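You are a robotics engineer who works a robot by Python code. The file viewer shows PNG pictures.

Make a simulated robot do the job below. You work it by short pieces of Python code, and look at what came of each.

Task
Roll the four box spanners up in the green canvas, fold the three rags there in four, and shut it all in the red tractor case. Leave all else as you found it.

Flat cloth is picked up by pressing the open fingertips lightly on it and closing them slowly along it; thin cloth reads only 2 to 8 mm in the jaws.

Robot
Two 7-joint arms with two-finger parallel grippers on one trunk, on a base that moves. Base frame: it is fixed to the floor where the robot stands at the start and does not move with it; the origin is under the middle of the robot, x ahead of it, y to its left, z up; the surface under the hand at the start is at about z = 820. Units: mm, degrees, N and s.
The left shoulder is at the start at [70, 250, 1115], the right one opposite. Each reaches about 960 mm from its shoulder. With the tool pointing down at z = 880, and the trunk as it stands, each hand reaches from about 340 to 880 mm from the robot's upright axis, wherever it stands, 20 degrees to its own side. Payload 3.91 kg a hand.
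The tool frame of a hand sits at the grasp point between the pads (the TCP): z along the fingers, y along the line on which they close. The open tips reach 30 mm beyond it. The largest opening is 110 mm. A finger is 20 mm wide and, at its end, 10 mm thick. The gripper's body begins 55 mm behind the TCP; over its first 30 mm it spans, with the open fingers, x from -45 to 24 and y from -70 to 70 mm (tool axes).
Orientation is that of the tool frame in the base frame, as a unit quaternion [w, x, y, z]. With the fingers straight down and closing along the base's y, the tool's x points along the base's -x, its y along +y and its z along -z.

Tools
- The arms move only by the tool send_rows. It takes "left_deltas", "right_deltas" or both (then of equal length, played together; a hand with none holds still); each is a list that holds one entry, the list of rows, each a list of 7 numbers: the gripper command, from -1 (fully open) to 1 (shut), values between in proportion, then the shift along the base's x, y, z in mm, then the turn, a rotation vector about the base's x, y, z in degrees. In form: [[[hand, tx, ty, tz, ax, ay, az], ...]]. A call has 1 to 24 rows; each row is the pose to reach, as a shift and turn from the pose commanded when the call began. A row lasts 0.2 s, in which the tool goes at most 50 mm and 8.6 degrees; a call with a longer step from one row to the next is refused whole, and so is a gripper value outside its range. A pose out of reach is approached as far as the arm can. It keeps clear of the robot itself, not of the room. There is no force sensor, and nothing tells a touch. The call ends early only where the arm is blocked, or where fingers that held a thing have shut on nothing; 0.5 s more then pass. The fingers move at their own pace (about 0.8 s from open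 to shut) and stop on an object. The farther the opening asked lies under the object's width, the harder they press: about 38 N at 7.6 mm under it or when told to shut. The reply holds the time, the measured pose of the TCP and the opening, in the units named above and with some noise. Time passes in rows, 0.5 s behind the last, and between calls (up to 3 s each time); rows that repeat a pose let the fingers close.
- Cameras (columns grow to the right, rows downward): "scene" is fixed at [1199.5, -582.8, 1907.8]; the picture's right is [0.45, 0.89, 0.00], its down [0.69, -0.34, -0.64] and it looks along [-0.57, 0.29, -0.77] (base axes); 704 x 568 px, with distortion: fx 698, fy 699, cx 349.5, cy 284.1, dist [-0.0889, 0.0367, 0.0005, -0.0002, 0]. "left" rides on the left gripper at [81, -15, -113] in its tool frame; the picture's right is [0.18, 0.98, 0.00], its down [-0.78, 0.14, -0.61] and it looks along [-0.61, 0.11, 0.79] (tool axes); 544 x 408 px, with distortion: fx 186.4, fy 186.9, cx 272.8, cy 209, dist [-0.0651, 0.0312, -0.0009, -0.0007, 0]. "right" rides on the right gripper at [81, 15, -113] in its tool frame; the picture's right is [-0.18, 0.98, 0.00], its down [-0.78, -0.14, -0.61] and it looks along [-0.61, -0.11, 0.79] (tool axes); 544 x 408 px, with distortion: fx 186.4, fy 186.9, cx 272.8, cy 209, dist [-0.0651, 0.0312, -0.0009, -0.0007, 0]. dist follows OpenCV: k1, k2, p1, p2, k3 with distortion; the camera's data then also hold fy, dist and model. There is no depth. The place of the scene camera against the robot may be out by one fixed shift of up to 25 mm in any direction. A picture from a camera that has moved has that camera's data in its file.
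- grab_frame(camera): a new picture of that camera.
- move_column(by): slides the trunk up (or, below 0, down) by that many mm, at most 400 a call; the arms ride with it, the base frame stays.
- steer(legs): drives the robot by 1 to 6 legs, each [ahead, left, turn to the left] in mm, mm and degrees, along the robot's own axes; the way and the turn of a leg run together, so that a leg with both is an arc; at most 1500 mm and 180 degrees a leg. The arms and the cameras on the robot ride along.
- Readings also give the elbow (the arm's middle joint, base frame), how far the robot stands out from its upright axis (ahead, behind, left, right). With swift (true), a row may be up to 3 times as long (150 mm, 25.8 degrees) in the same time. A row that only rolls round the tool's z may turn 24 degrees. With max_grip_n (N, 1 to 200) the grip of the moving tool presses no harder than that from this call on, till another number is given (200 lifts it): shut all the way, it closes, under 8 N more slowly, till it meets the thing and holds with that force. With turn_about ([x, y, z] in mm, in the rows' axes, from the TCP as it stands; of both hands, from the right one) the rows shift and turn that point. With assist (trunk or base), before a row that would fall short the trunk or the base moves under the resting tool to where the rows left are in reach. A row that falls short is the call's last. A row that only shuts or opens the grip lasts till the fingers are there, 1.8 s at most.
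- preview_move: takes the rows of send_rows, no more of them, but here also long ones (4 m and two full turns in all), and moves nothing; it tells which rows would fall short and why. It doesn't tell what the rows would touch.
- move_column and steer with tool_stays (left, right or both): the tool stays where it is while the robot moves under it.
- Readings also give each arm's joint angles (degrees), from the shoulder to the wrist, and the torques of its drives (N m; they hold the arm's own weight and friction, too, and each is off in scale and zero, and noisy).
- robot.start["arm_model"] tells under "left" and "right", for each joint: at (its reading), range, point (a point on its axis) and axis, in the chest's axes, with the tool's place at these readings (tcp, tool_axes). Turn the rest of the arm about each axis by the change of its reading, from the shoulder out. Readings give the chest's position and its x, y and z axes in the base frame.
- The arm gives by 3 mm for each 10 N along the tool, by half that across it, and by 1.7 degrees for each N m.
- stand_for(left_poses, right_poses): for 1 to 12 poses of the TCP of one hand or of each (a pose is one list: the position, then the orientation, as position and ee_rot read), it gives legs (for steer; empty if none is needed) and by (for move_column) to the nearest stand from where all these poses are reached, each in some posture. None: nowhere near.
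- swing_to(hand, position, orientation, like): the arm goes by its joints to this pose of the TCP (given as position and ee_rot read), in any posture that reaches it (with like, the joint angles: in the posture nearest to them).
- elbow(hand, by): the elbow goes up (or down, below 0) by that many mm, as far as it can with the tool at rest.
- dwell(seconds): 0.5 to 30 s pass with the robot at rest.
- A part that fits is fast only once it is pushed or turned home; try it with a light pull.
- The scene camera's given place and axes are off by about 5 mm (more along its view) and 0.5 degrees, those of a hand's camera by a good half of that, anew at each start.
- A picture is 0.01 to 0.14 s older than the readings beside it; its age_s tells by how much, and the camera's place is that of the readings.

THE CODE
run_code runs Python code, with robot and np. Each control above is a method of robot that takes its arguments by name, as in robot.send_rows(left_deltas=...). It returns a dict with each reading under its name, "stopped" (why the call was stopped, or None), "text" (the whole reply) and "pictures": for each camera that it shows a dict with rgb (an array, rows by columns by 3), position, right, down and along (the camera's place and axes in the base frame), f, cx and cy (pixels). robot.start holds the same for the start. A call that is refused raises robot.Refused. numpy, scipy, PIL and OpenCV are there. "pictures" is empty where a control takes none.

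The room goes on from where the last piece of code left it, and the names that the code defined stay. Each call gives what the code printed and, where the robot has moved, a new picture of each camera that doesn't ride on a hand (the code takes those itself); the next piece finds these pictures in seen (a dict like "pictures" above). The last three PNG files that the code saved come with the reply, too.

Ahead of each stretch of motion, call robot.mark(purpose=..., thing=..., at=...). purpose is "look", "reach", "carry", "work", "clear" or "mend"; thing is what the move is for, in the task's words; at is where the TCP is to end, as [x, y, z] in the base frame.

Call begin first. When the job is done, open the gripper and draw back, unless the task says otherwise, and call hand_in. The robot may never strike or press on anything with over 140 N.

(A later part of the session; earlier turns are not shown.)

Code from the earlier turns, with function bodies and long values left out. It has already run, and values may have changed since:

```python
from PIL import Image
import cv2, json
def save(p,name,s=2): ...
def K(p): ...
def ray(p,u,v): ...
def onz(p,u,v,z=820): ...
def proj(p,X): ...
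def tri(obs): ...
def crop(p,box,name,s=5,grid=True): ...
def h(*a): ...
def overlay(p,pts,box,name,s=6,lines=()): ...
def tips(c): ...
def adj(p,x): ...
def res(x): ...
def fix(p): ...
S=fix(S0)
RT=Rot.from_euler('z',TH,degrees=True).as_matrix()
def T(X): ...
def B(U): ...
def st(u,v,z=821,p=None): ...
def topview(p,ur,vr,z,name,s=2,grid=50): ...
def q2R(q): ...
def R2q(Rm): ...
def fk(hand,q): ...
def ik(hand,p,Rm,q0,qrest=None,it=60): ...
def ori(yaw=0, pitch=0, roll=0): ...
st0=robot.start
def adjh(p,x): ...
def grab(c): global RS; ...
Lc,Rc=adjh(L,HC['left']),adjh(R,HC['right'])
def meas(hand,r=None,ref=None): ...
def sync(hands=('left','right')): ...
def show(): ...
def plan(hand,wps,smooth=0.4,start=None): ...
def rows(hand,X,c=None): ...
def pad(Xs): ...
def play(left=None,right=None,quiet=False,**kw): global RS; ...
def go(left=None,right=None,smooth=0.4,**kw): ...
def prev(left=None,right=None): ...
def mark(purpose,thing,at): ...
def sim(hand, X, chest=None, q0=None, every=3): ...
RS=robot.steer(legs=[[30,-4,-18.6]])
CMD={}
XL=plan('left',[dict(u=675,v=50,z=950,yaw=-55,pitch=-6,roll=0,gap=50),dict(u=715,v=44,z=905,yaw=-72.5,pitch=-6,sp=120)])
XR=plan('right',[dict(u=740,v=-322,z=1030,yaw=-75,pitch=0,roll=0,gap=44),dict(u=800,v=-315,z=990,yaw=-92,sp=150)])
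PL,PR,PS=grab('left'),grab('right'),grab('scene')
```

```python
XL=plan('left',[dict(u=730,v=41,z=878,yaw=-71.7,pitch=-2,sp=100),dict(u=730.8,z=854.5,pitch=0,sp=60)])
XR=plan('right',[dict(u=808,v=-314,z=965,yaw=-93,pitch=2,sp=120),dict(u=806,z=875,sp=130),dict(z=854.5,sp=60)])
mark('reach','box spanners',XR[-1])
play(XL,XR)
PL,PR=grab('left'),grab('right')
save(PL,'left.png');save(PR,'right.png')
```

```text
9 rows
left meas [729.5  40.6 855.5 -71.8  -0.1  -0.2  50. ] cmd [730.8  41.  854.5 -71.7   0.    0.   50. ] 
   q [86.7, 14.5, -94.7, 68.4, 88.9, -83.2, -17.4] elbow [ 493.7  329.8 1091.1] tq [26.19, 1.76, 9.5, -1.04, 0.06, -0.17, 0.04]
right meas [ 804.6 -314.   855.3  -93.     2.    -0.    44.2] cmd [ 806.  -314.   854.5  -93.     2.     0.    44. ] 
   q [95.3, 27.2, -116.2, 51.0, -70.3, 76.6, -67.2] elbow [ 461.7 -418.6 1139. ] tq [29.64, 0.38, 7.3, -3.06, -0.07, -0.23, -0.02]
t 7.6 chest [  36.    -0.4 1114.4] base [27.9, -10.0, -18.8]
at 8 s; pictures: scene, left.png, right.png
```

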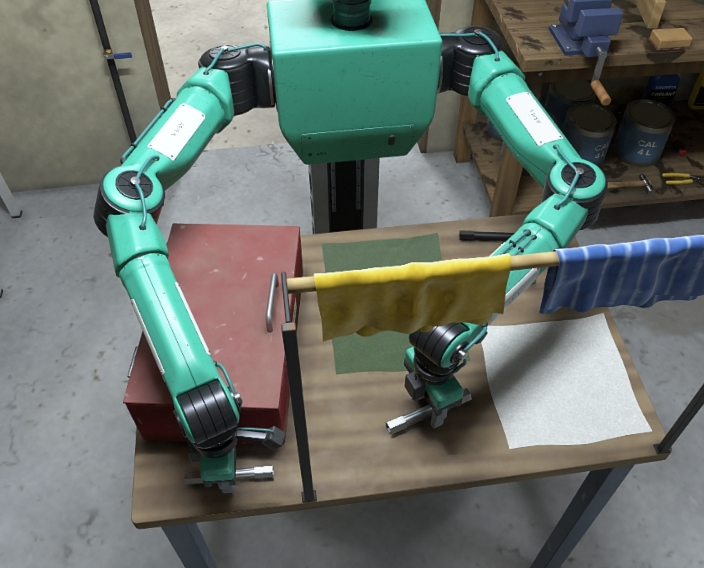

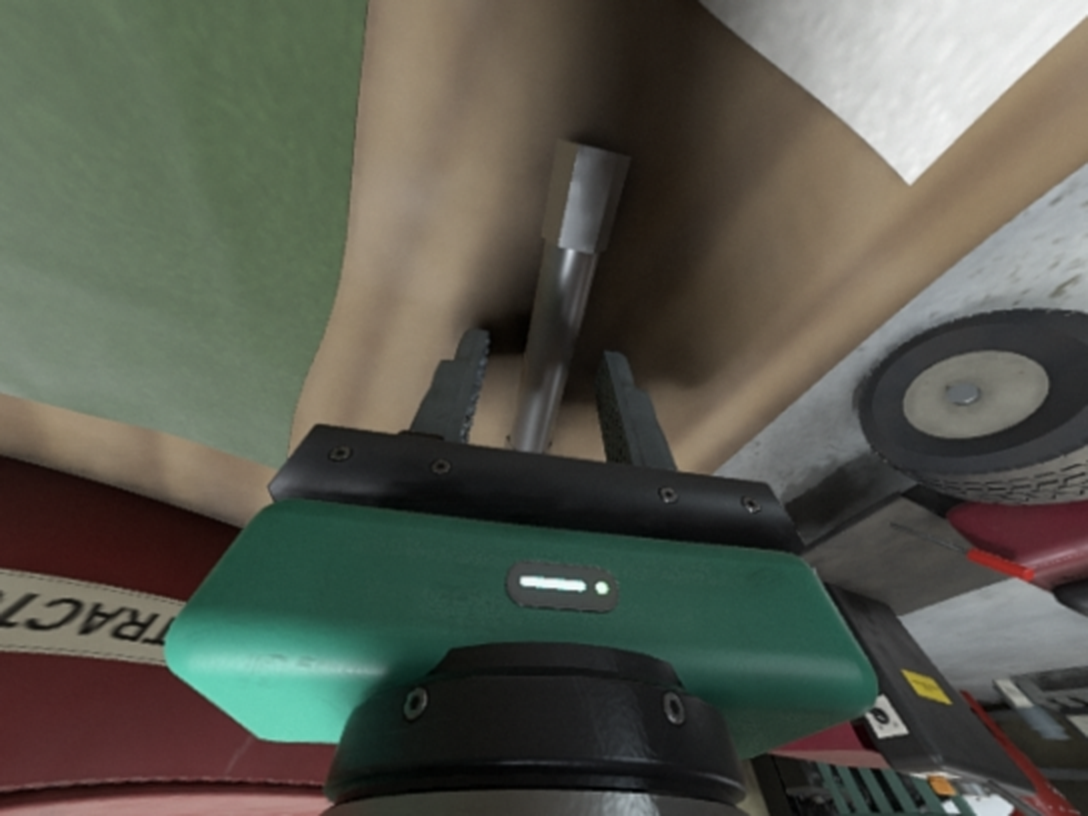

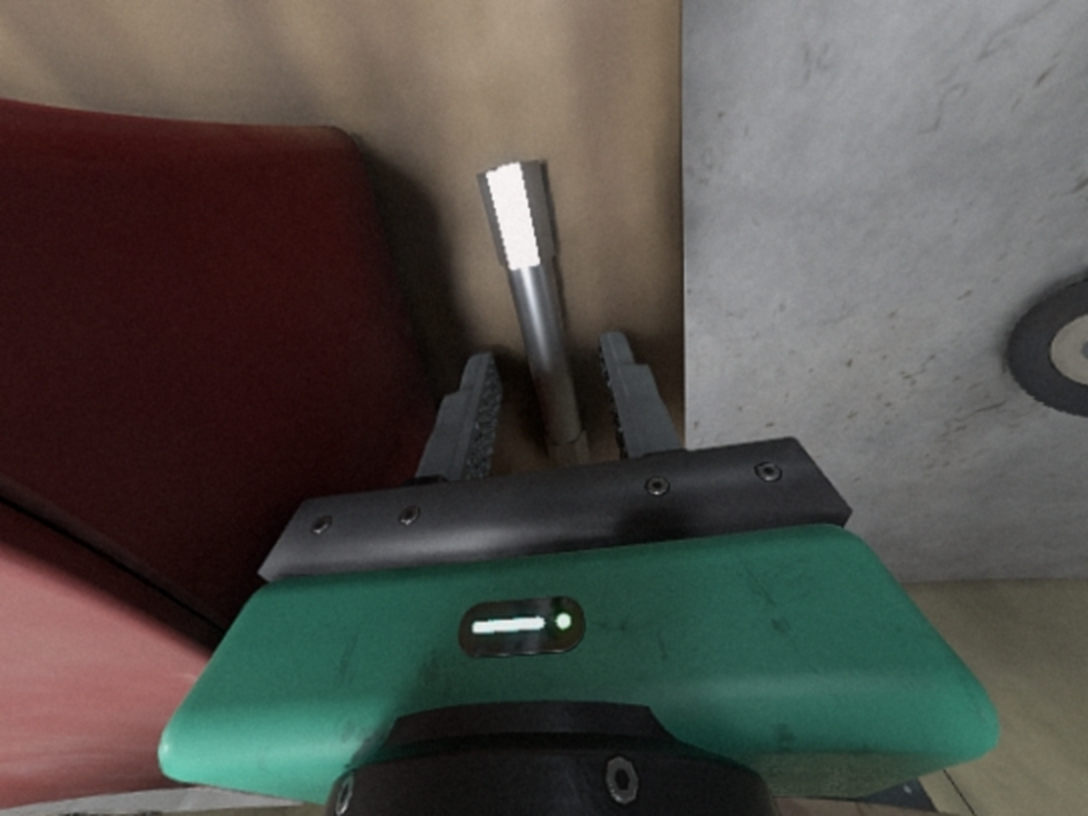

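```python
def shut(hands,gap=0,n=1,**kw):
    X={hd:np.array([[*CMD[hd][:6],gap]]*n) for hd in hands}
    return play(**X,**kw)
mark('reach','box spanners',CMD['right'])
shut(['left','right'],max_grip_n=25)
XL=plan('left',[dict(z=872,sp=80),dict(u=660,v=30,z=900,yaw=-85,sp=150)])
XR=plan('right',[dict(u=808,z=985,sp=170),dict(u=770,v=-305,z=1015,pitch=0,yaw=-90),dict(u=690,v=-270,z=1030)])
mark('carry','box spanners',XR[-1])
play(XL,XR)
```

```text
1 rows
left meas [729.4  40.9 855.6 -71.9   0.2  -0.2  24.7] cmd [730.8  41.  854.5 -71.7   0.    0.    0. ] 
   q [86.7, 14.3, -94.7, 67.9, 89.1, -83.5, -17.8] elbow [ 493.3  327.3 1090. ] tq [26.2, 0.49, 9.5, -0.95, 0.07, -0.19, 0.05]
right meas [ 805.2 -313.7  858.4  -93.     2.    -0.    14.5] cmd [ 806.  -314.   854.5  -93.     2.     0.     0. ] 
   q [95.4, 27.0, -116.0, 50.6, -70.3, 76.9, -67.5] elbow [ 462.1 -417.2 1140. ] tq [25.26, 0.11, 5.46, -1.88, 0.1, 0.07, 0.05]
t 9.5 chest [  35.3    0.3 1114.2] base [27.9, -10.0, -18.8]
STOPPED stopped in row 3 (right hand): the held thing left the tool; the commanded pose is now the measured one
clock: 10.5
left_position: [694.6, -192.6, 872.6]
left_ee_rot: [0.001, 0.721, 0.693, -0.001]
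left_finger_gap: 24.7
left_joint angles: [87.9, 15.3, -94.8, 71.3, 89.5, -84.0, -17.4]
left_joint torques: [26.36, 1.26, 10.48, -1.16, 0.05, -0.14, 0.09]
left_elbow: [574.0, 160.9, 1104.0]
right_position: [664.0, -554.3, 896.6]
right_ee_rot: [-0.018, 0.826, 0.563, -0.01]
right_finger_gap: 0.0
right_joint angles: [97.9, 27.5, -115.2, 51.2, -69.8, 79.8, -67.4]
right_joint torques: [30.39, 0.48, 7.91, -2.56, -0.07, -0.14, 0.0]
right_elbow: [302.0, -544.1, 1162.0]
left joints allow a turn about the tool's z of: [150.0, -190.0]
right joints allow a turn about the tool's z of: [240.0, -100.0]
trunk travel left (down, up): [-555.0, 385.0]
robot x, y, heading: [27.9, -10.0, -18.8]
stands out: [840.0, 290.0, 410.0, 500.0]
chest position: [34.6, -12.0, 1119.4]
chest axes: [[0.9464, -0.3229, -0.0057], [0.3229, 0.9464, 0.0008], [0.0051, -0.0026, 1.0]]
stopped in row 3 (right hand): the held thing left the tool; the commanded pose is now the measured one
left meas [719.8  39.  872.6 -73.7  -0.   -0.2  24.7] cmd [660.  30. 900. -85.   0.   0.   0.] 
   q [87.9, 15.3, -94.8, 71.3, 89.5, -84.0, -17.4] elbow [ 492.7  335.6 1104. ] tq [26.36, 1.26, 10.48, -1.16, 0.05, -0.14, 0.09]
right meas [ 806.1 -313.6  896.6  -92.9    2.3    0.3    0. ] cmd [ 690. -270. 1030.  -90.    0.    0.    0.] 
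   q [97.9, 27.5, -115.2, 51.2, -69.8, 79.8, -67.4] elbow [ 459.8 -419.4 1162. ] tq [30.39, 0.48, 7.91, -2.56, -0.07, -0.14, 0.0]
t 10.5 chest [  36.6   -0.3 1119.4] base [27.9, -10.0, -18.8]
at 11 s; pictures: scene
```

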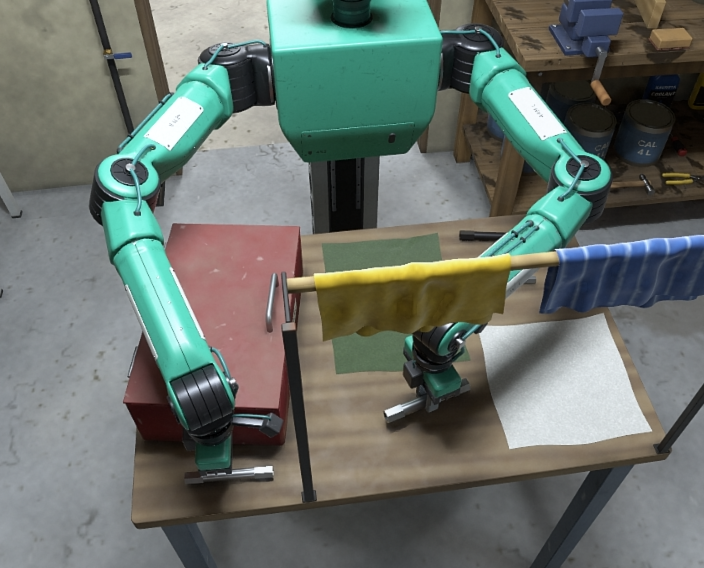

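```python
sync(); CMD['left'][6]=0; CMD['right'][6]=0
PR_low=PR
PR=grab('right'); PL2=grab('left')
def camfor(hand,x,ref=None):
    p0={'left':Lc,'right':Rc}[hand]; R0=q2R(st0[hand+'_ee_rot']); c0=np.array(st0[hand+'_position'])
    R1=RT@ori(*x[3:6]); M=R1@R0.T; q=dict(p0)
    q['position']=B(x[:3])+M@(p0['position']-c0)
    for k in('right','down','along'): q[k]=M@p0[k]
    return q
PR_hi=camfor('right',[798.7,-314.9,991,-91.9,.2,0]); PL_hi=camfor('left',[713.9,43.9,906.2,-72.6,-5.9,0])
def tt(*o):
    X,e=tri(o); return T(X),e
print('white corner',tt((PL_hi,*h(815,182)),(PL,*h(910,185))))
print('hex inner top L',tt((PL_hi,290,119),(PL,*h(580,251))))
print('hex inner top R',tt((PR_hi,272,100),(PR_low,*h(524,267))),'outer',tt((PR_hi,268,71),(PR_low,*h(503,166))))
for p in (PR_hi,PR_low):
  for z in (812,816,820):
    e=[(625,30),(640,300)] if p is PR_hi else [(682,20),(685,330)]
    print(z,[T(onz(p,*h(*a),z)) for a in e])
save(PR,'right.png');save(PL2,'left.png');crop(PR_low,(220,70,330,240),'a.png',6)
```

```text
white corner (array([821.7, 165.2, 808.2]), [0.1, 0.1])
hex inner top L (array([720.7,  86.9, 822.9]), [0.1, 0.1])
hex inner top R (array([ 806. , -269.2,  841.8]), [0.6, 0.6]) outer (array([ 808.8, -240.1,  853.1]), [0.2, 0.2])
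812 [array([ 866.9, -202. ,  812. ]), array([ 864.5, -357.5,  812. ])]
816 [array([ 866.2, -202.5,  816. ]), array([ 863.8, -355.9,  816. ])]
820 [array([ 865.5, -203. ,  820. ]), array([ 863.1, -354.2,  820. ])]
812 [array([ 863.4, -220.5,  812. ]), array([ 863. , -318.1,  812. ])]
816 [array([ 862.4, -220.9,  816. ]), array([ 862. , -315.9,  816. ])]
820 [array([ 861.4, -221.3,  820. ]), array([ 861. , -313.8,  820. ])]
at 11 s; pictures: right.png, left.png, a.png
```

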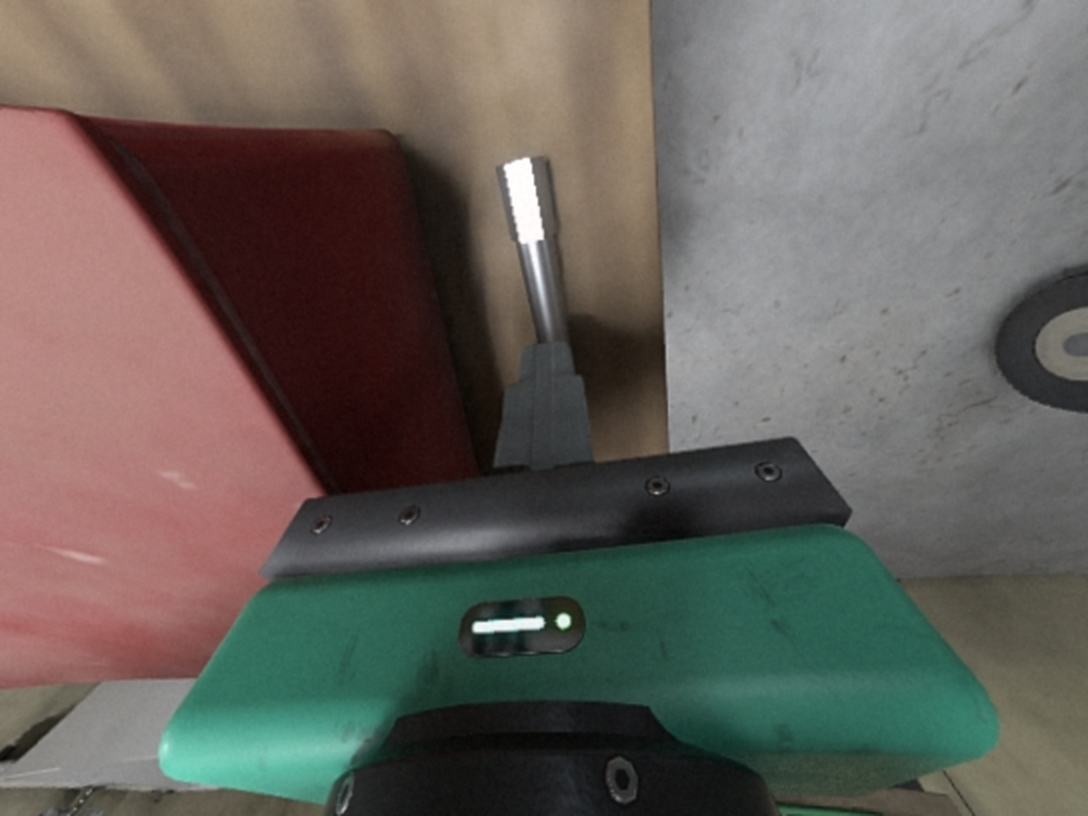

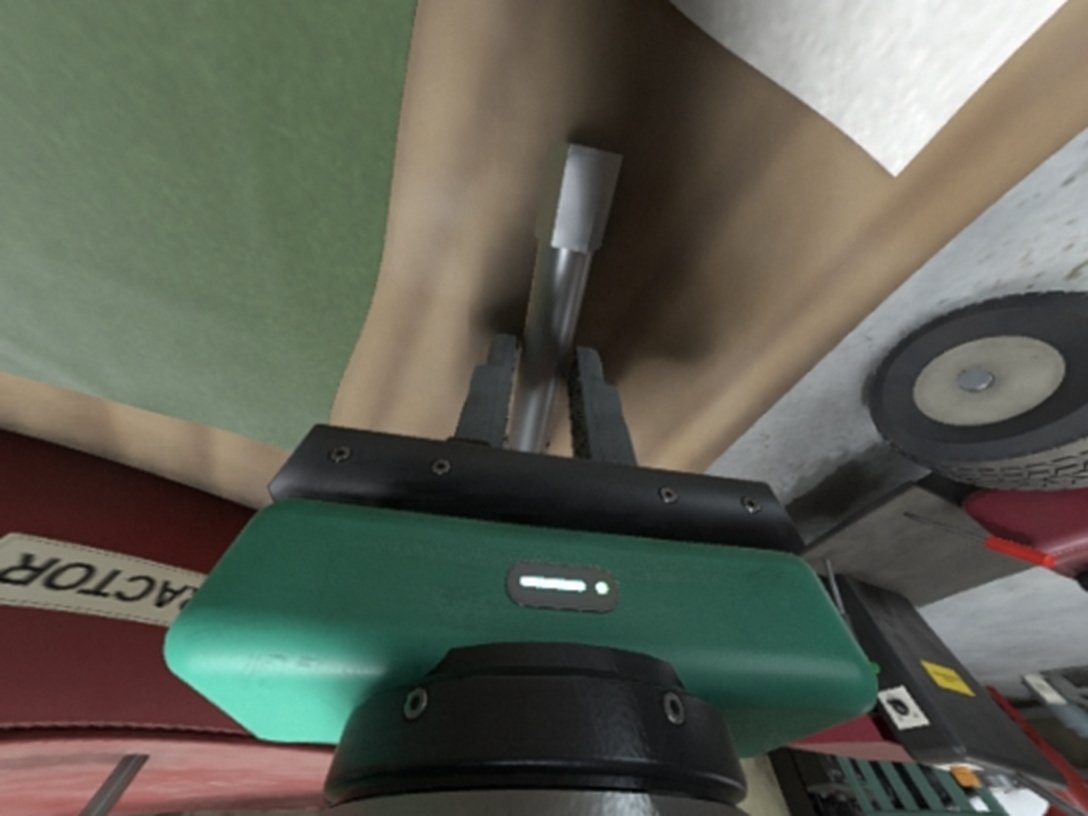

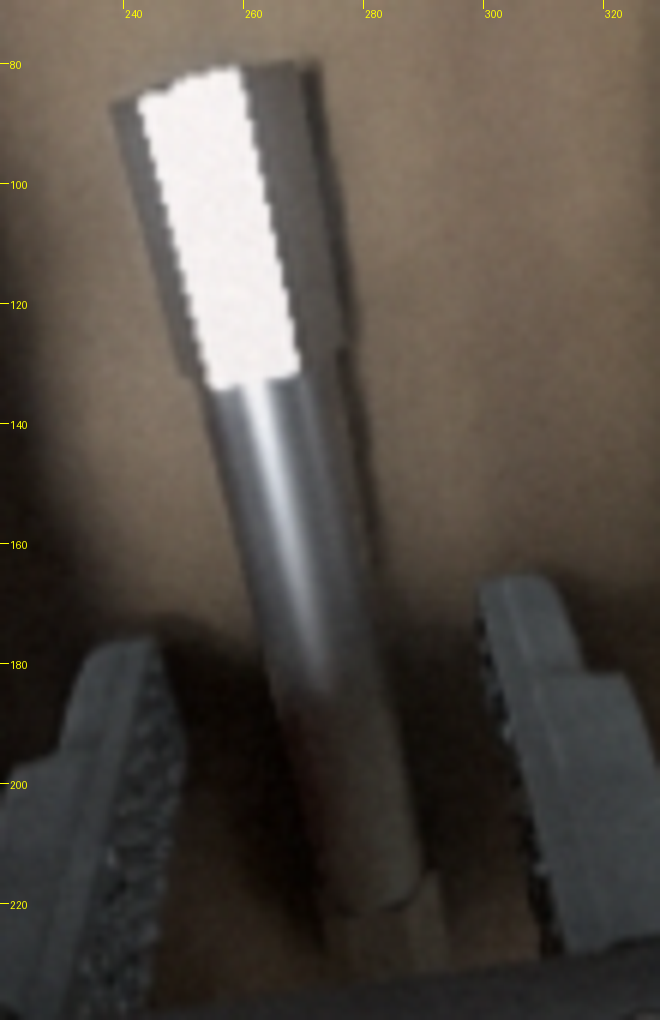

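```python
for z in (820,825,830,835,840):
    a=np.linalg.norm(onz(PR_hi,272,100,z)-onz(PR_hi,282.3,161.5,z)); b=np.linalg.norm(onz(PR_low,262,133.3,z)-onz(PR_low,283,220.5,z))
    print(z,a,b)
# homography-like scale by image matching on bench texture
def ortho(p,ur,vr,z,s=2): return np.array(topview(p,ur,vr,z,None,s,grid=5000)).astype('f4')
def best(p1,p2,ur,vr,zs):
    for z in zs:
        a=cv2.cvtColor(ortho(p1,ur,vr,z),cv2.COLOR_RGB2GRAY); b=cv2.cvtColor(ortho(p2,ur,vr,z),cv2.COLOR_RGB2GRAY)
        print(z,cv2.phaseCorrelate(a,b))
for z in (810,815,820):
    print(z,'L white',[T(onz(p,*h(*a),z)) for p,a in((PL_hi,(815,182)),(PL,(910,185)),(PL2,(896,177)))],'green',[T(onz(p,*h(*a),z)) for p,a in((PL_hi,(331,428)),(PL,(288,452)))])
    print(z,'R case corner',[T(onz(p,*h(*a),z)) for p,a in((PR_hi,(455,128)),(PR,(398,136)),(PR_low,(350,132)))],[T(onz(p,*h(*a),z)) for p,a in((PR_hi,(630,128)),(PR,(655,136)),(PR_low,(683,132)))])
PS=grab('scene')
def tipsx(x,gap):
    Rm=RT@ori(*x[3:6]); return [B(x[:3])+Rm@[dx,sy*dy,30] for dx in(-10,10) for sy in(-1,1) for dy in(gap/2,gap/2+10)]
overlay(PS,tipsx(meas('right'),0),(170,420,290,500),'a.png',10)
overlay(PS,tipsx(meas('left'),24.7),(375,360,485,440),'b.png',10)
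```

```text
820 88.90983803706453 90.19307429996793
825 87.32889046281855 87.08146372173506
830 85.7479428885726 83.96985314350223
835 84.16699531432671 80.85824256526948
840 82.58604774008073 77.74663198703661
810 L white [array([820.2, 164.8, 810. ]), array([820.3, 164.6, 810. ]), array([820.4, 164.3, 810. ])] green [array([ 627.5, -103.3,  810. ]), array([626.7, -97. , 810. ])]
810 R case corner [array([ 759.2, -221.9,  810. ]), array([ 756. , -221.2,  810. ]), array([ 754.5, -220.2,  810. ])] [array([ 866.6, -245.4,  810. ]), array([ 863.9, -246.8,  810. ]), array([ 864.1, -246.3,  810. ])]
815 L white [array([816.5, 163.7, 815. ]), array([816.4, 163. , 815. ]), array([816.6, 162.9, 815. ])] green [array([628.4, -98. , 815. ]), array([628.7, -90.5, 815. ])]
815 R case corner [array([ 760.2, -222.2,  815. ]), array([ 757.8, -221.6,  815. ]), array([ 756.8, -220.7,  815. ])] [array([ 865.7, -245.3,  815. ]), array([ 862.9, -246.6,  815. ]), array([ 862.8, -246. ,  815. ])]
820 L white [array([812.8, 162.5, 820. ]), array([812.4, 161.4, 820. ]), array([812.8, 161.4, 820. ])] green [array([629.4, -92.7, 820. ]), array([630.7, -83.9, 820. ])]
820 R case corner [array([ 761.1, -222.4,  820. ]), array([ 759.6, -222. ,  820. ]), array([ 759. , -221.2,  820. ])] [array([ 864.8, -245.1,  820. ]), array([ 862. , -246.3,  820. ]), array([ 861.6, -245.6,  820. ])]
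at 11 s; pictures: a.png, b.png
```

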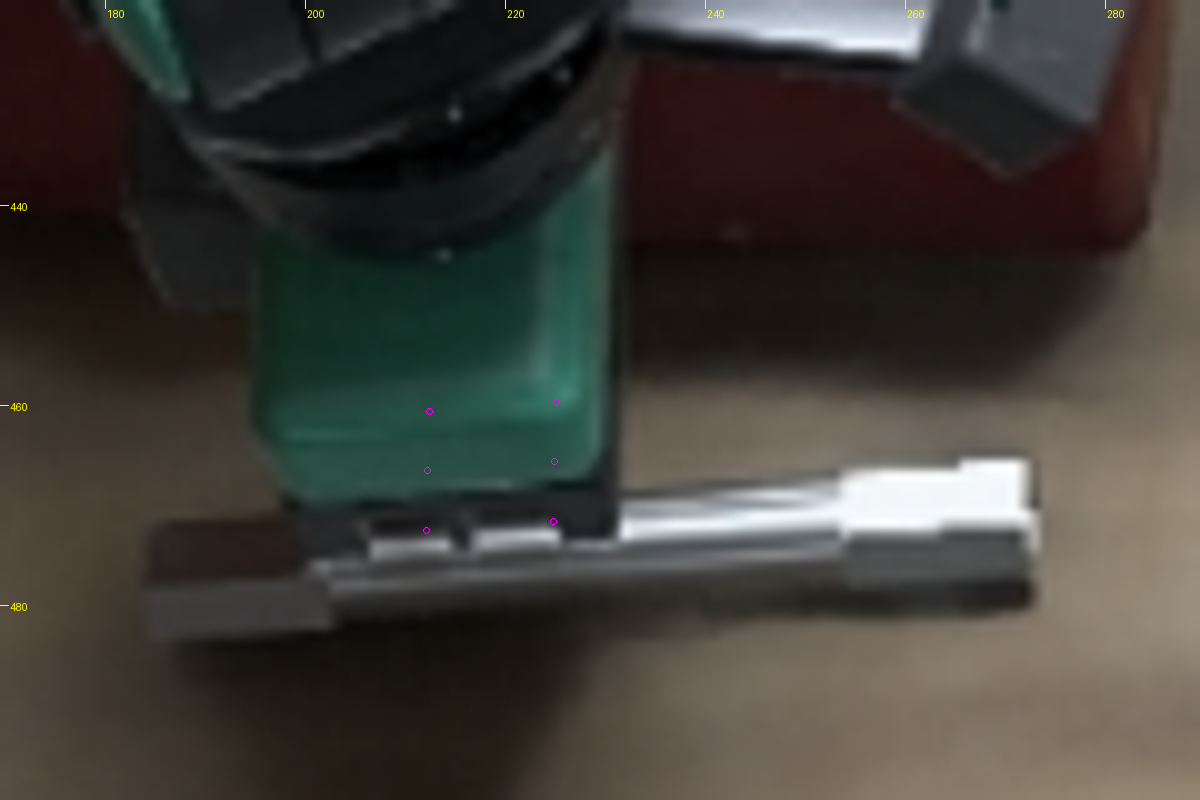

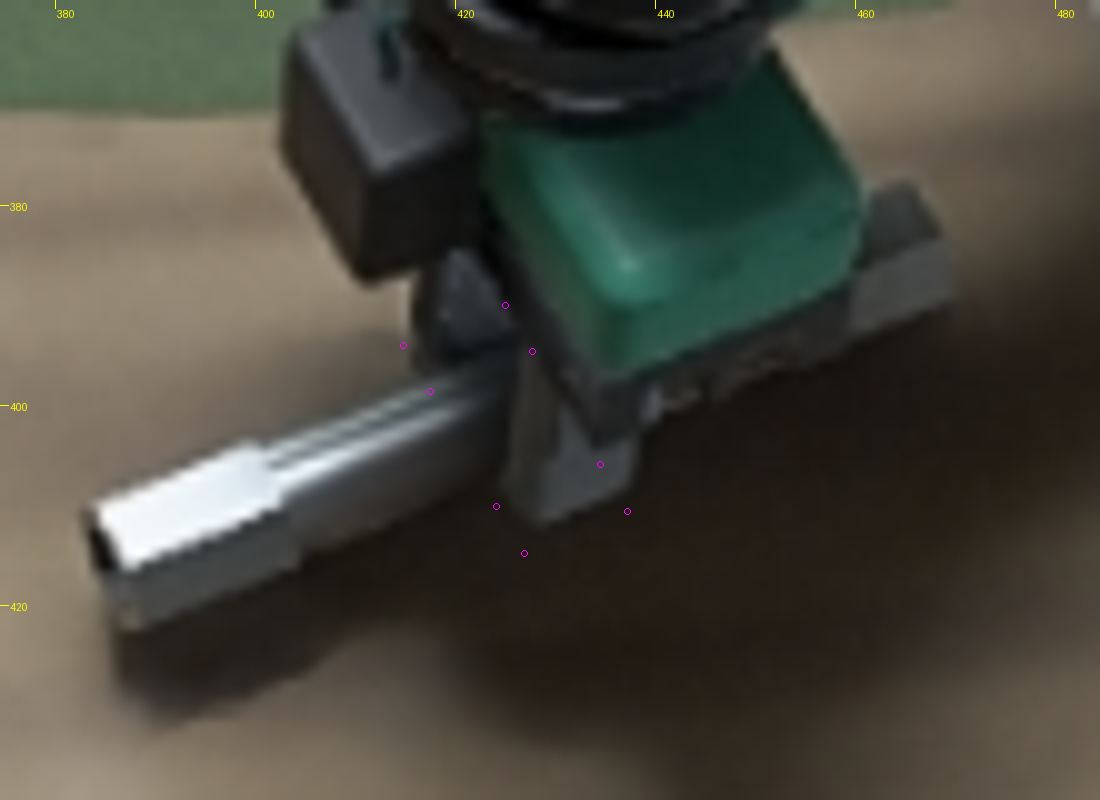

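```python
XR=plan('right',[dict(z=885,u=806,v=-314,gap=44,yaw=-93,pitch=2,roll=0,t=0.5),dict(z=860,sp=80),dict(z=845,sp=35)])
mark('mend','box spanner',XR[-1])
play(None,XR)
PR=grab('right'); crop(PR,(220,70,330,240),'a.png',6)
```

```text
9 rows
left meas [719.2  39.  872.9 -73.7  -0.1  -0.1  24.7] cmd [719.8  39.  872.6 -73.7  -0.   -0.2   0. ] 
   q [87.9, 15.4, -94.8, 71.4, 89.5, -84.0, -17.3] elbow [ 492.7  335.6 1104. ] tq [26.76, 1.44, 10.3, -1.06, 0.08, -0.09, 0.1]
right meas [ 805.3 -314.3  845.6  -92.9    2.    -0.2   42.8] cmd [ 806. -314.  845.  -93.    2.    0.   44.] 
   q [93.7, 26.9, -115.4, 50.2, -71.3, 75.9, -67.4] elbow [ 463.  -416.2 1135. ] tq [30.17, 0.67, 7.13, -2.57, -0.1, -0.25, 0.04]
t 12.7 chest [  36.3   -0.2 1119.5] base [27.9, -10.0, -18.8]
at 13 s; pictures: scene, a.png
```

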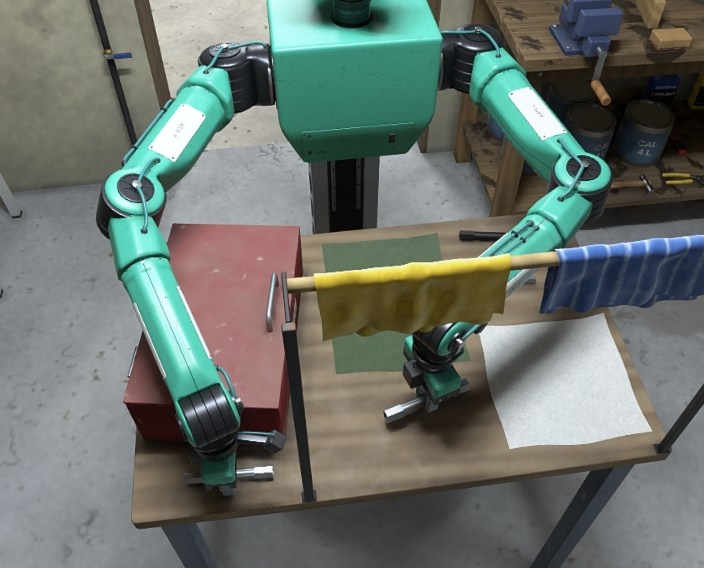

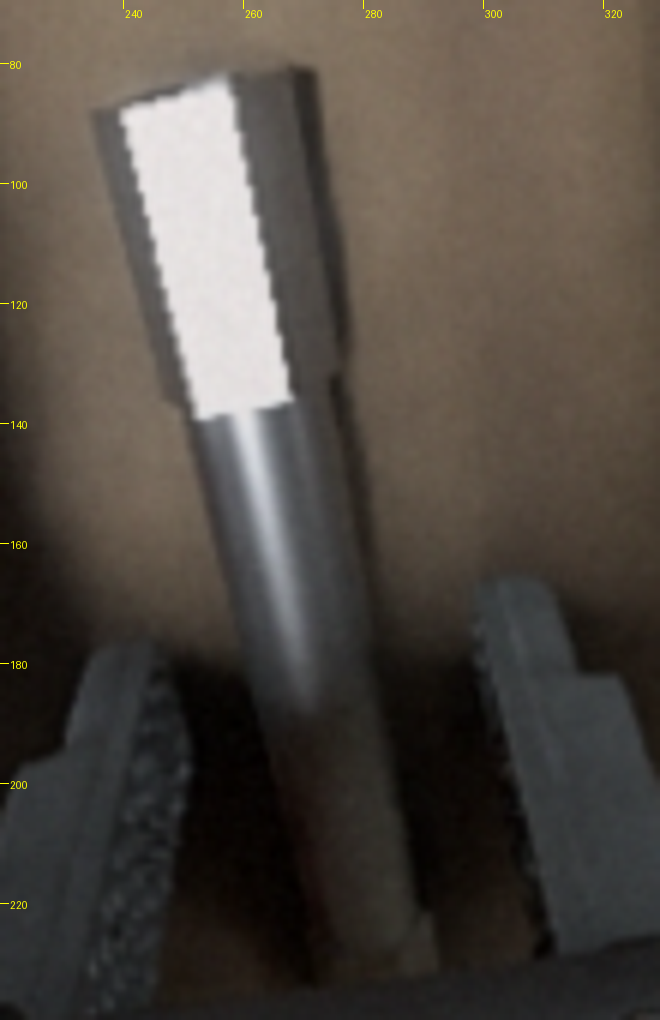

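```python
shut(['right'],max_grip_n=25)
if RS['right_finger_gap']>17:
    XL=plan('left',[dict(u=660,v=30,z=900,yaw=-85,pitch=0,roll=0,sp=100)])
    XR=plan('right',[dict(u=808,z=985,sp=170),dict(u=770,v=-305,z=1015,pitch=0,yaw=-90),dict(u=690,v=-270,z=1030)])
    mark('carry','box spanners',XR[-1])
    play(XL,XR)
    PL,PR=grab('left'),grab('right')
    save(PL,'left.png');save(PR,'right.png')
```

```text
1 rows
left meas [718.9  38.9 873.3 -73.7  -0.1  -0.1  24.7] cmd [719.8  39.  872.6 -73.7  -0.   -0.2   0. ] 
   q [87.9, 15.4, -94.8, 71.3, 89.5, -84.0, -17.4] elbow [ 492.7  335.6 1104. ] tq [26.66, 1.22, 10.52, -1.39, 0.06, -0.16, 0.11]
right meas [ 805.7 -313.7  845.6  -92.8    1.9   -0.1   20.6] cmd [ 806. -314.  845.  -93.    2.    0.    0.] 
   q [93.6, 26.8, -115.3, 50.0, -71.3, 75.9, -67.5] elbow [ 463.7 -415.9 1133.8] tq [29.15, 0.26, 7.25, -2.57, 0.01, -0.35, -0.01]
t 14.5 chest [  36.1   -0.2 1119.5] base [27.9, -10.0, -18.8]
10 rows
left meas [659.8  31.1 900.9 -85.   -0.1   0.1  24.7] cmd [660.  30. 900. -85.   0.   0.   0.] 
   q [89.6, 19.2, -93.2, 84.9, 89.7, -86.5, -19.0] elbow [ 486.2  360.8 1115.8] tq [25.05, 2.21, 10.68, -1.05, 0.08, -0.17, 0.07]
right meas [ 689.9 -269.5 1030.4  -90.    -0.1   -0.2   20.6] cmd [ 690. -270. 1030.  -90.    0.    0.    0.] 
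   q [115.7, 39.7, -114.3, 85.3, -70.3, 84.6, -49.7] elbow [ 389.6 -492.4 1250.8] tq [24.92, -2.84, 10.04, -3.14, -0.09, -0.21, 0.04]
t 17.5 chest [  35.8   -0.5 1119.1] base [27.9, -10.0, -18.8]
at 18 s; pictures: scene, left.png, right.png
```

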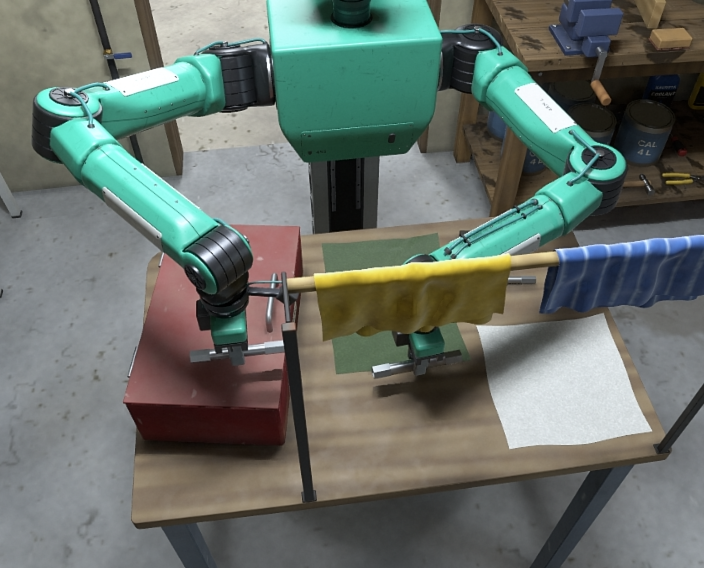

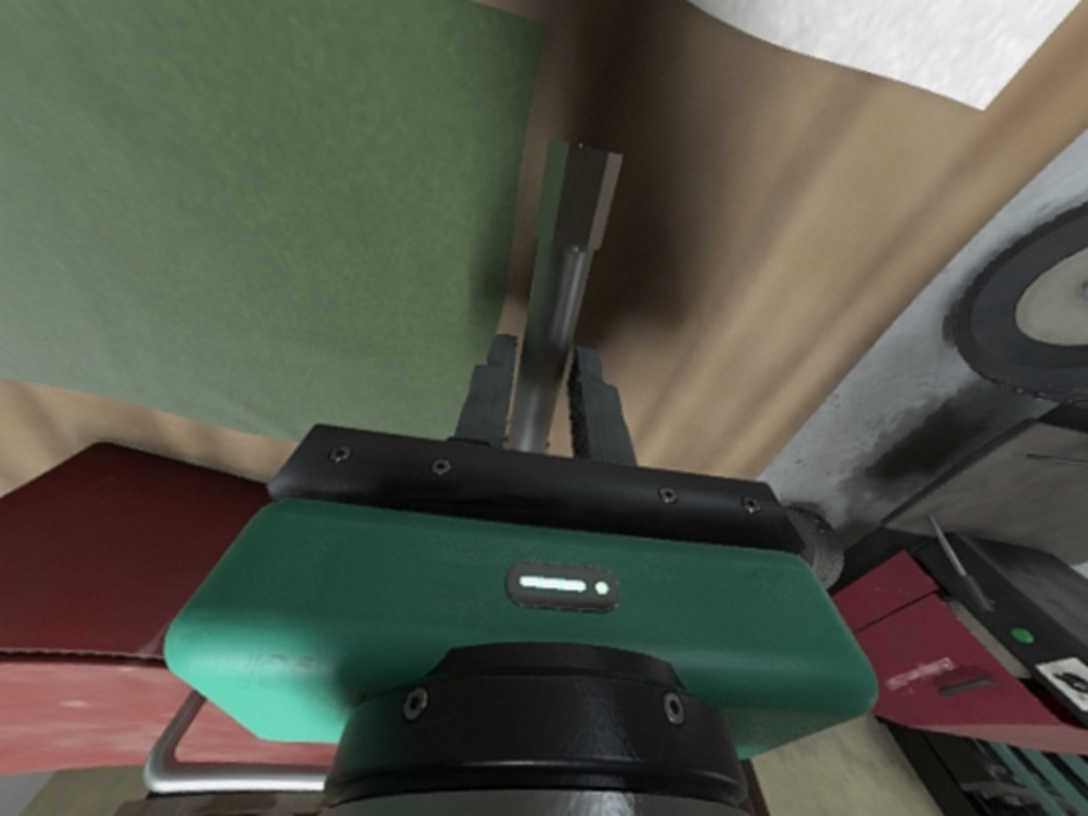

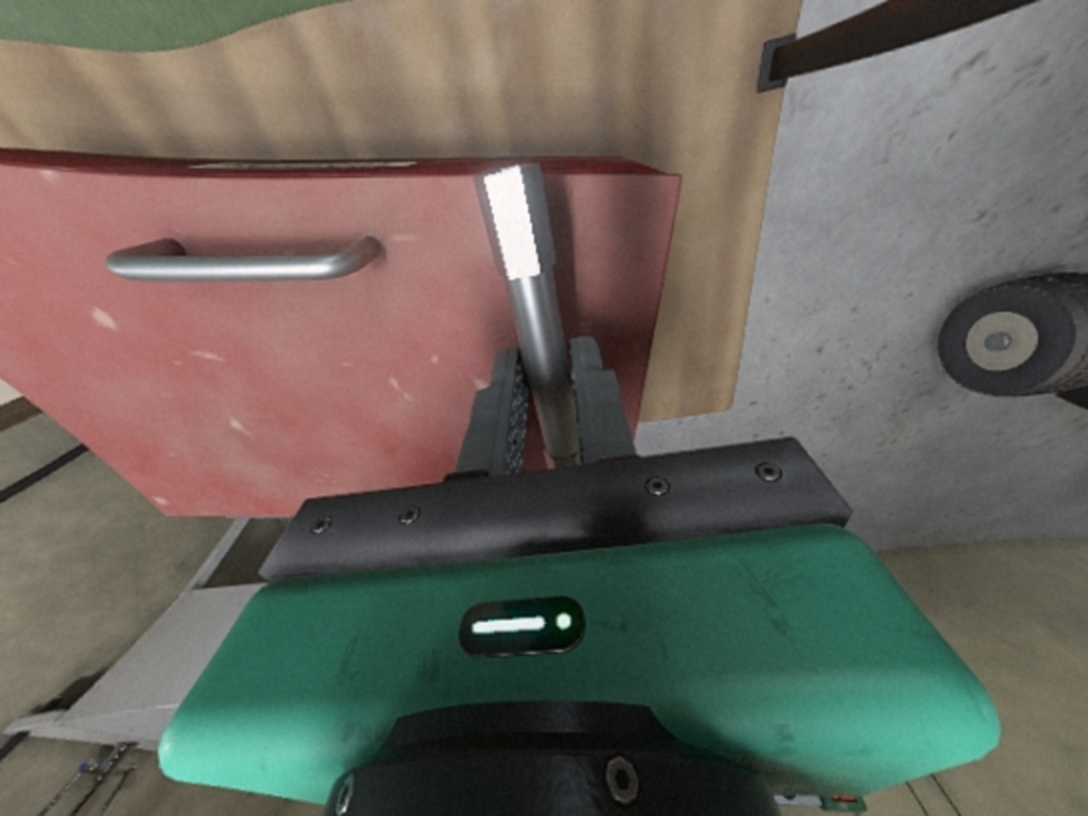

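```python
print(tt((PL_hi,*h(815,182)),(PL,*h(984,110))),tt((Lc,*h(372,215)),(PL,*h(544,23))))
print('lid mark',tt((Rc,*h(512,63)),(PR,*h(104,318))),'lid corner',tt((PR_hi,*h(380,113)),(PR,*h(681,175))))
def drive(legs,**kw):
    global RS
    RS=robot.steer(legs=legs,**kw); 
    if RS['stopped']: print(RS['stopped'])
    sync()
mark('carry','box spanner',[488,22,860])
drive([[-90,20,0]])
XL=plan('left',[dict(u=500,v=22,z=885,yaw=-90,pitch=10,roll=0),dict(u=488,z=868,sp=80)])
play(XL)
PL=grab('left'); save(PL,'left.png'); topview(PL,(280,680),(-150,200),814,'a.png',2.5)
```

```text
(array([821.5, 165. , 808.3]), [0.2, 0.2]) (array([631.9, 143.7, 811.3]), [1.8, 1.8])
lid mark (array([ 444. , -225.6,  945.4]), [1.5, 1.5]) lid corner (array([ 760.8, -218.3,  939.2]), [0.8, 0.8])
6 rows
left meas [487.1  21.6 868.3 -89.9   9.7  -0.1  24.7] cmd [488.  22. 868. -90.  10.   0.   0.] 
   q [85.6, 18.0, -93.2, 92.2, 94.8, -88.0, -15.8] elbow [ 397.7  373.3 1089.1] tq [23.43, 2.16, 10.85, -0.07, 0.11, -0.22, 0.02]
right meas [ 601.1 -249.2 1030.3  -89.8   -0.1   -0.2   20.6] cmd [ 601.6 -249.  1029.7  -89.8   -0.1   -0.2    0. ] 
   q [115.7, 39.6, -114.3, 85.3, -70.3, 84.6, -49.7] elbow [ 301.3 -472.5 1250.8] tq [24.79, -3.0, 10.07, -3.17, -0.07, -0.23, 0.03]
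t 20.9 chest [ -53.6   18.9 1118.9] base [-50.0, 36.7, -18.7]
at 21 s; pictures: scene, left.png, a.png
```

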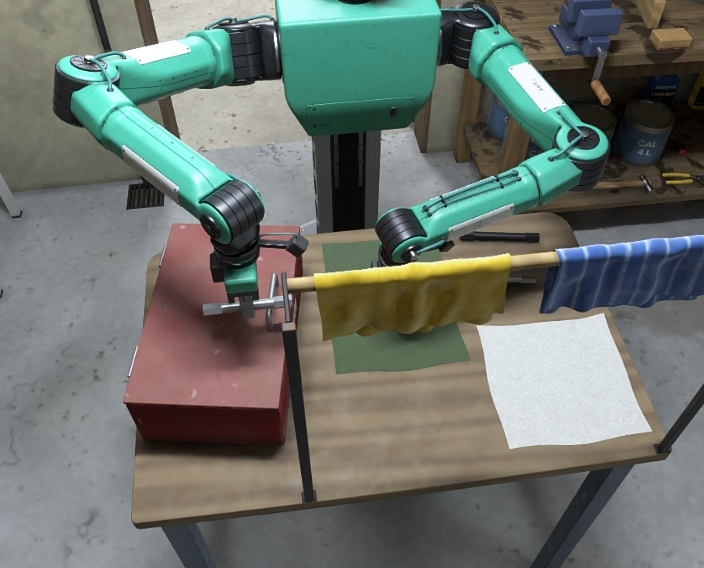

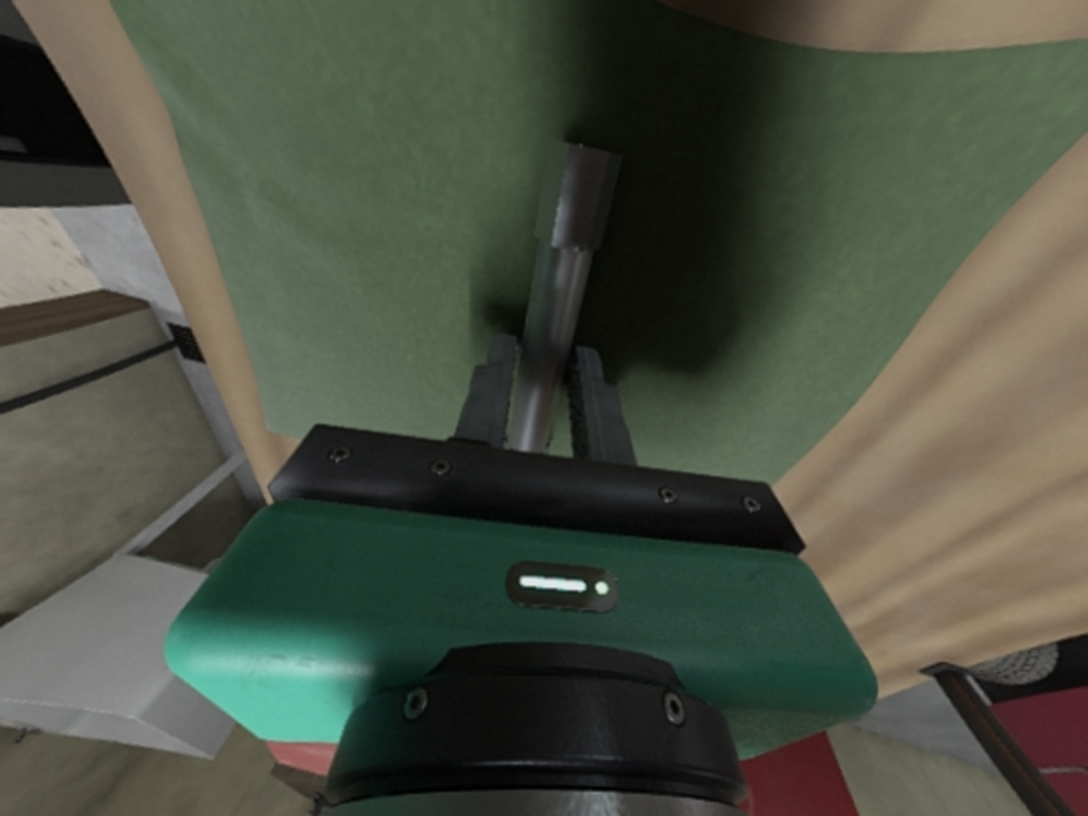

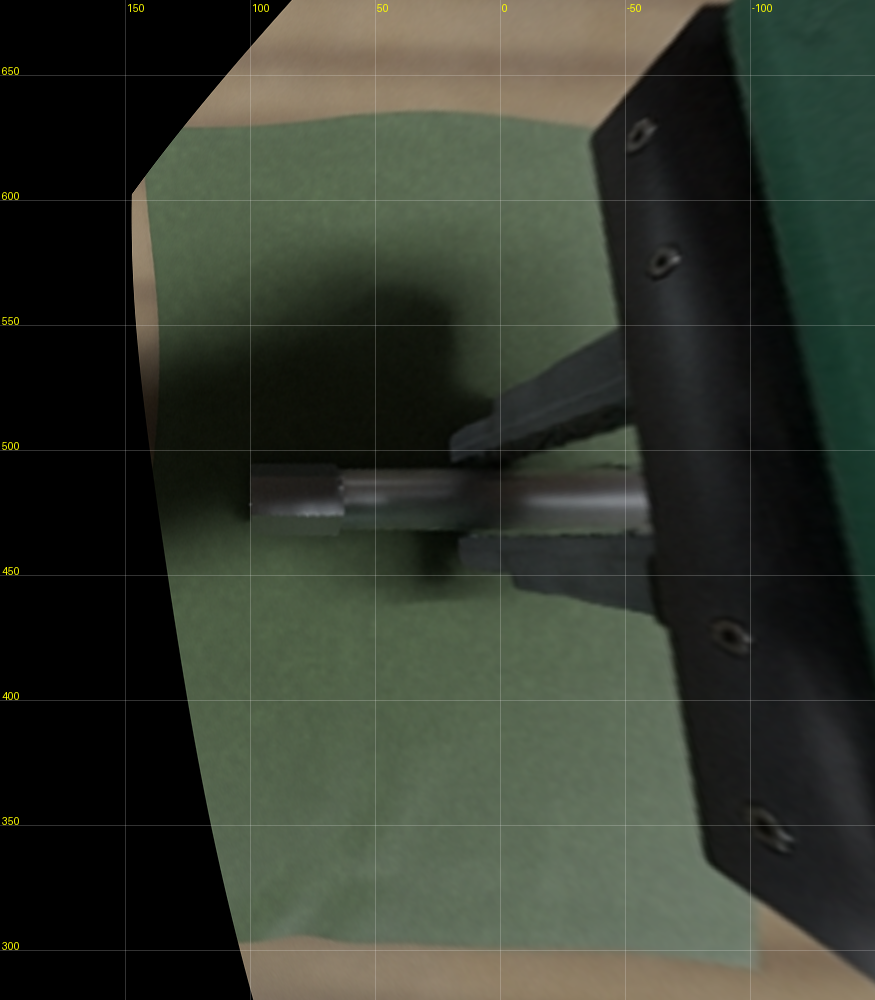

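```python
PS=grab('scene'); print(st(459.5,235,831),st(540,237.5,831))
go([dict(u=493,v=21,z=856,sp=50)])
PLa=grab('left')
mark('clear','box spanner',[493,21,860])
play(np.array([[*CMD['left'][:6],36]]*2),quiet=True)
PLb=grab('left')
crop(PLa,(230,60,340,230),'a.png',5);crop(PLb,(230,60,340,230),'b.png',5)
a,b=Image.open('a.png'),Image.open('b.png'); c=Image.new('RGB',(a.width*2,a.height)); c.paste(a,(0,0)); c.paste(b,(a.width,0)); c.save('a.png')
XL=plan('left',[dict(u=497,z=885,sp=120),dict(u=420,v=170,z=925,pitch=4,yaw=-95,gap=50),dict(u=341,v=275,z=905,pitch=0,yaw=-100)])
mark('reach','black box spanner',XL[-1])
play(XL)
PL=grab('left'); save(PL,'b.png')
```

```text
[326.4 193.  831. ] [354.8 361.4 831. ]
4 rows
left meas [492.3  20.9 858.  -89.9   9.7  -0.3  24.7] cmd [493.  21. 856. -90.  10.   0.   0.] 
   q [84.8, 17.6, -93.6, 90.9, 94.0, -87.4, -16.8] elbow [ 397.2  371.1 1083. ] tq [21.86, 2.13, 9.43, -0.77, 0.09, -0.3, 0.11]
right meas [ 600.8 -249.2 1030.5  -89.8   -0.2   -0.1   20.6] cmd [ 601.6 -249.  1029.7  -89.8   -0.1   -0.2    0. ] 
   q [115.7, 39.6, -114.3, 85.3, -70.3, 84.6, -49.7] elbow [ 301.3 -472.5 1250.8] tq [24.71, -3.08, 10.06, -3.37, -0.09, -0.25, -0.01]
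t 22.0 chest [ -54.    18.8 1119. ] base [-50.0, 36.7, -18.7]
11 rows
left meas [ 340.2  274.8  905.6 -100.1    0.1    0.1   48.6] cmd [ 341.  275.  905. -100.    0.    0.   50.] 
   q [89.0, 64.1, -92.8, 136.2, 86.8, -87.9, -27.8] elbow [ 205.1  619.8 1112.7] tq [12.86, 1.27, 8.14, -0.72, 0.1, -0.18, 0.07]
right meas [ 600.9 -247.9 1030.5  -90.    -0.1   -0.2   20.6] cmd [ 601.6 -249.  1029.7  -89.8   -0.1   -0.2    0. ] 
   q [115.8, 39.5, -114.3, 85.0, -70.2, 84.8, -49.9] elbow [ 302.1 -471.3 1249. ] tq [25.3, -2.55, 9.94, -3.14, -0.1, -0.22, 0.02]
t 26.1 chest [ -54.7   20.1 1117. ] base [-50.0, 36.7, -18.7]
at 26 s; pictures: scene, a.png, b.png
```

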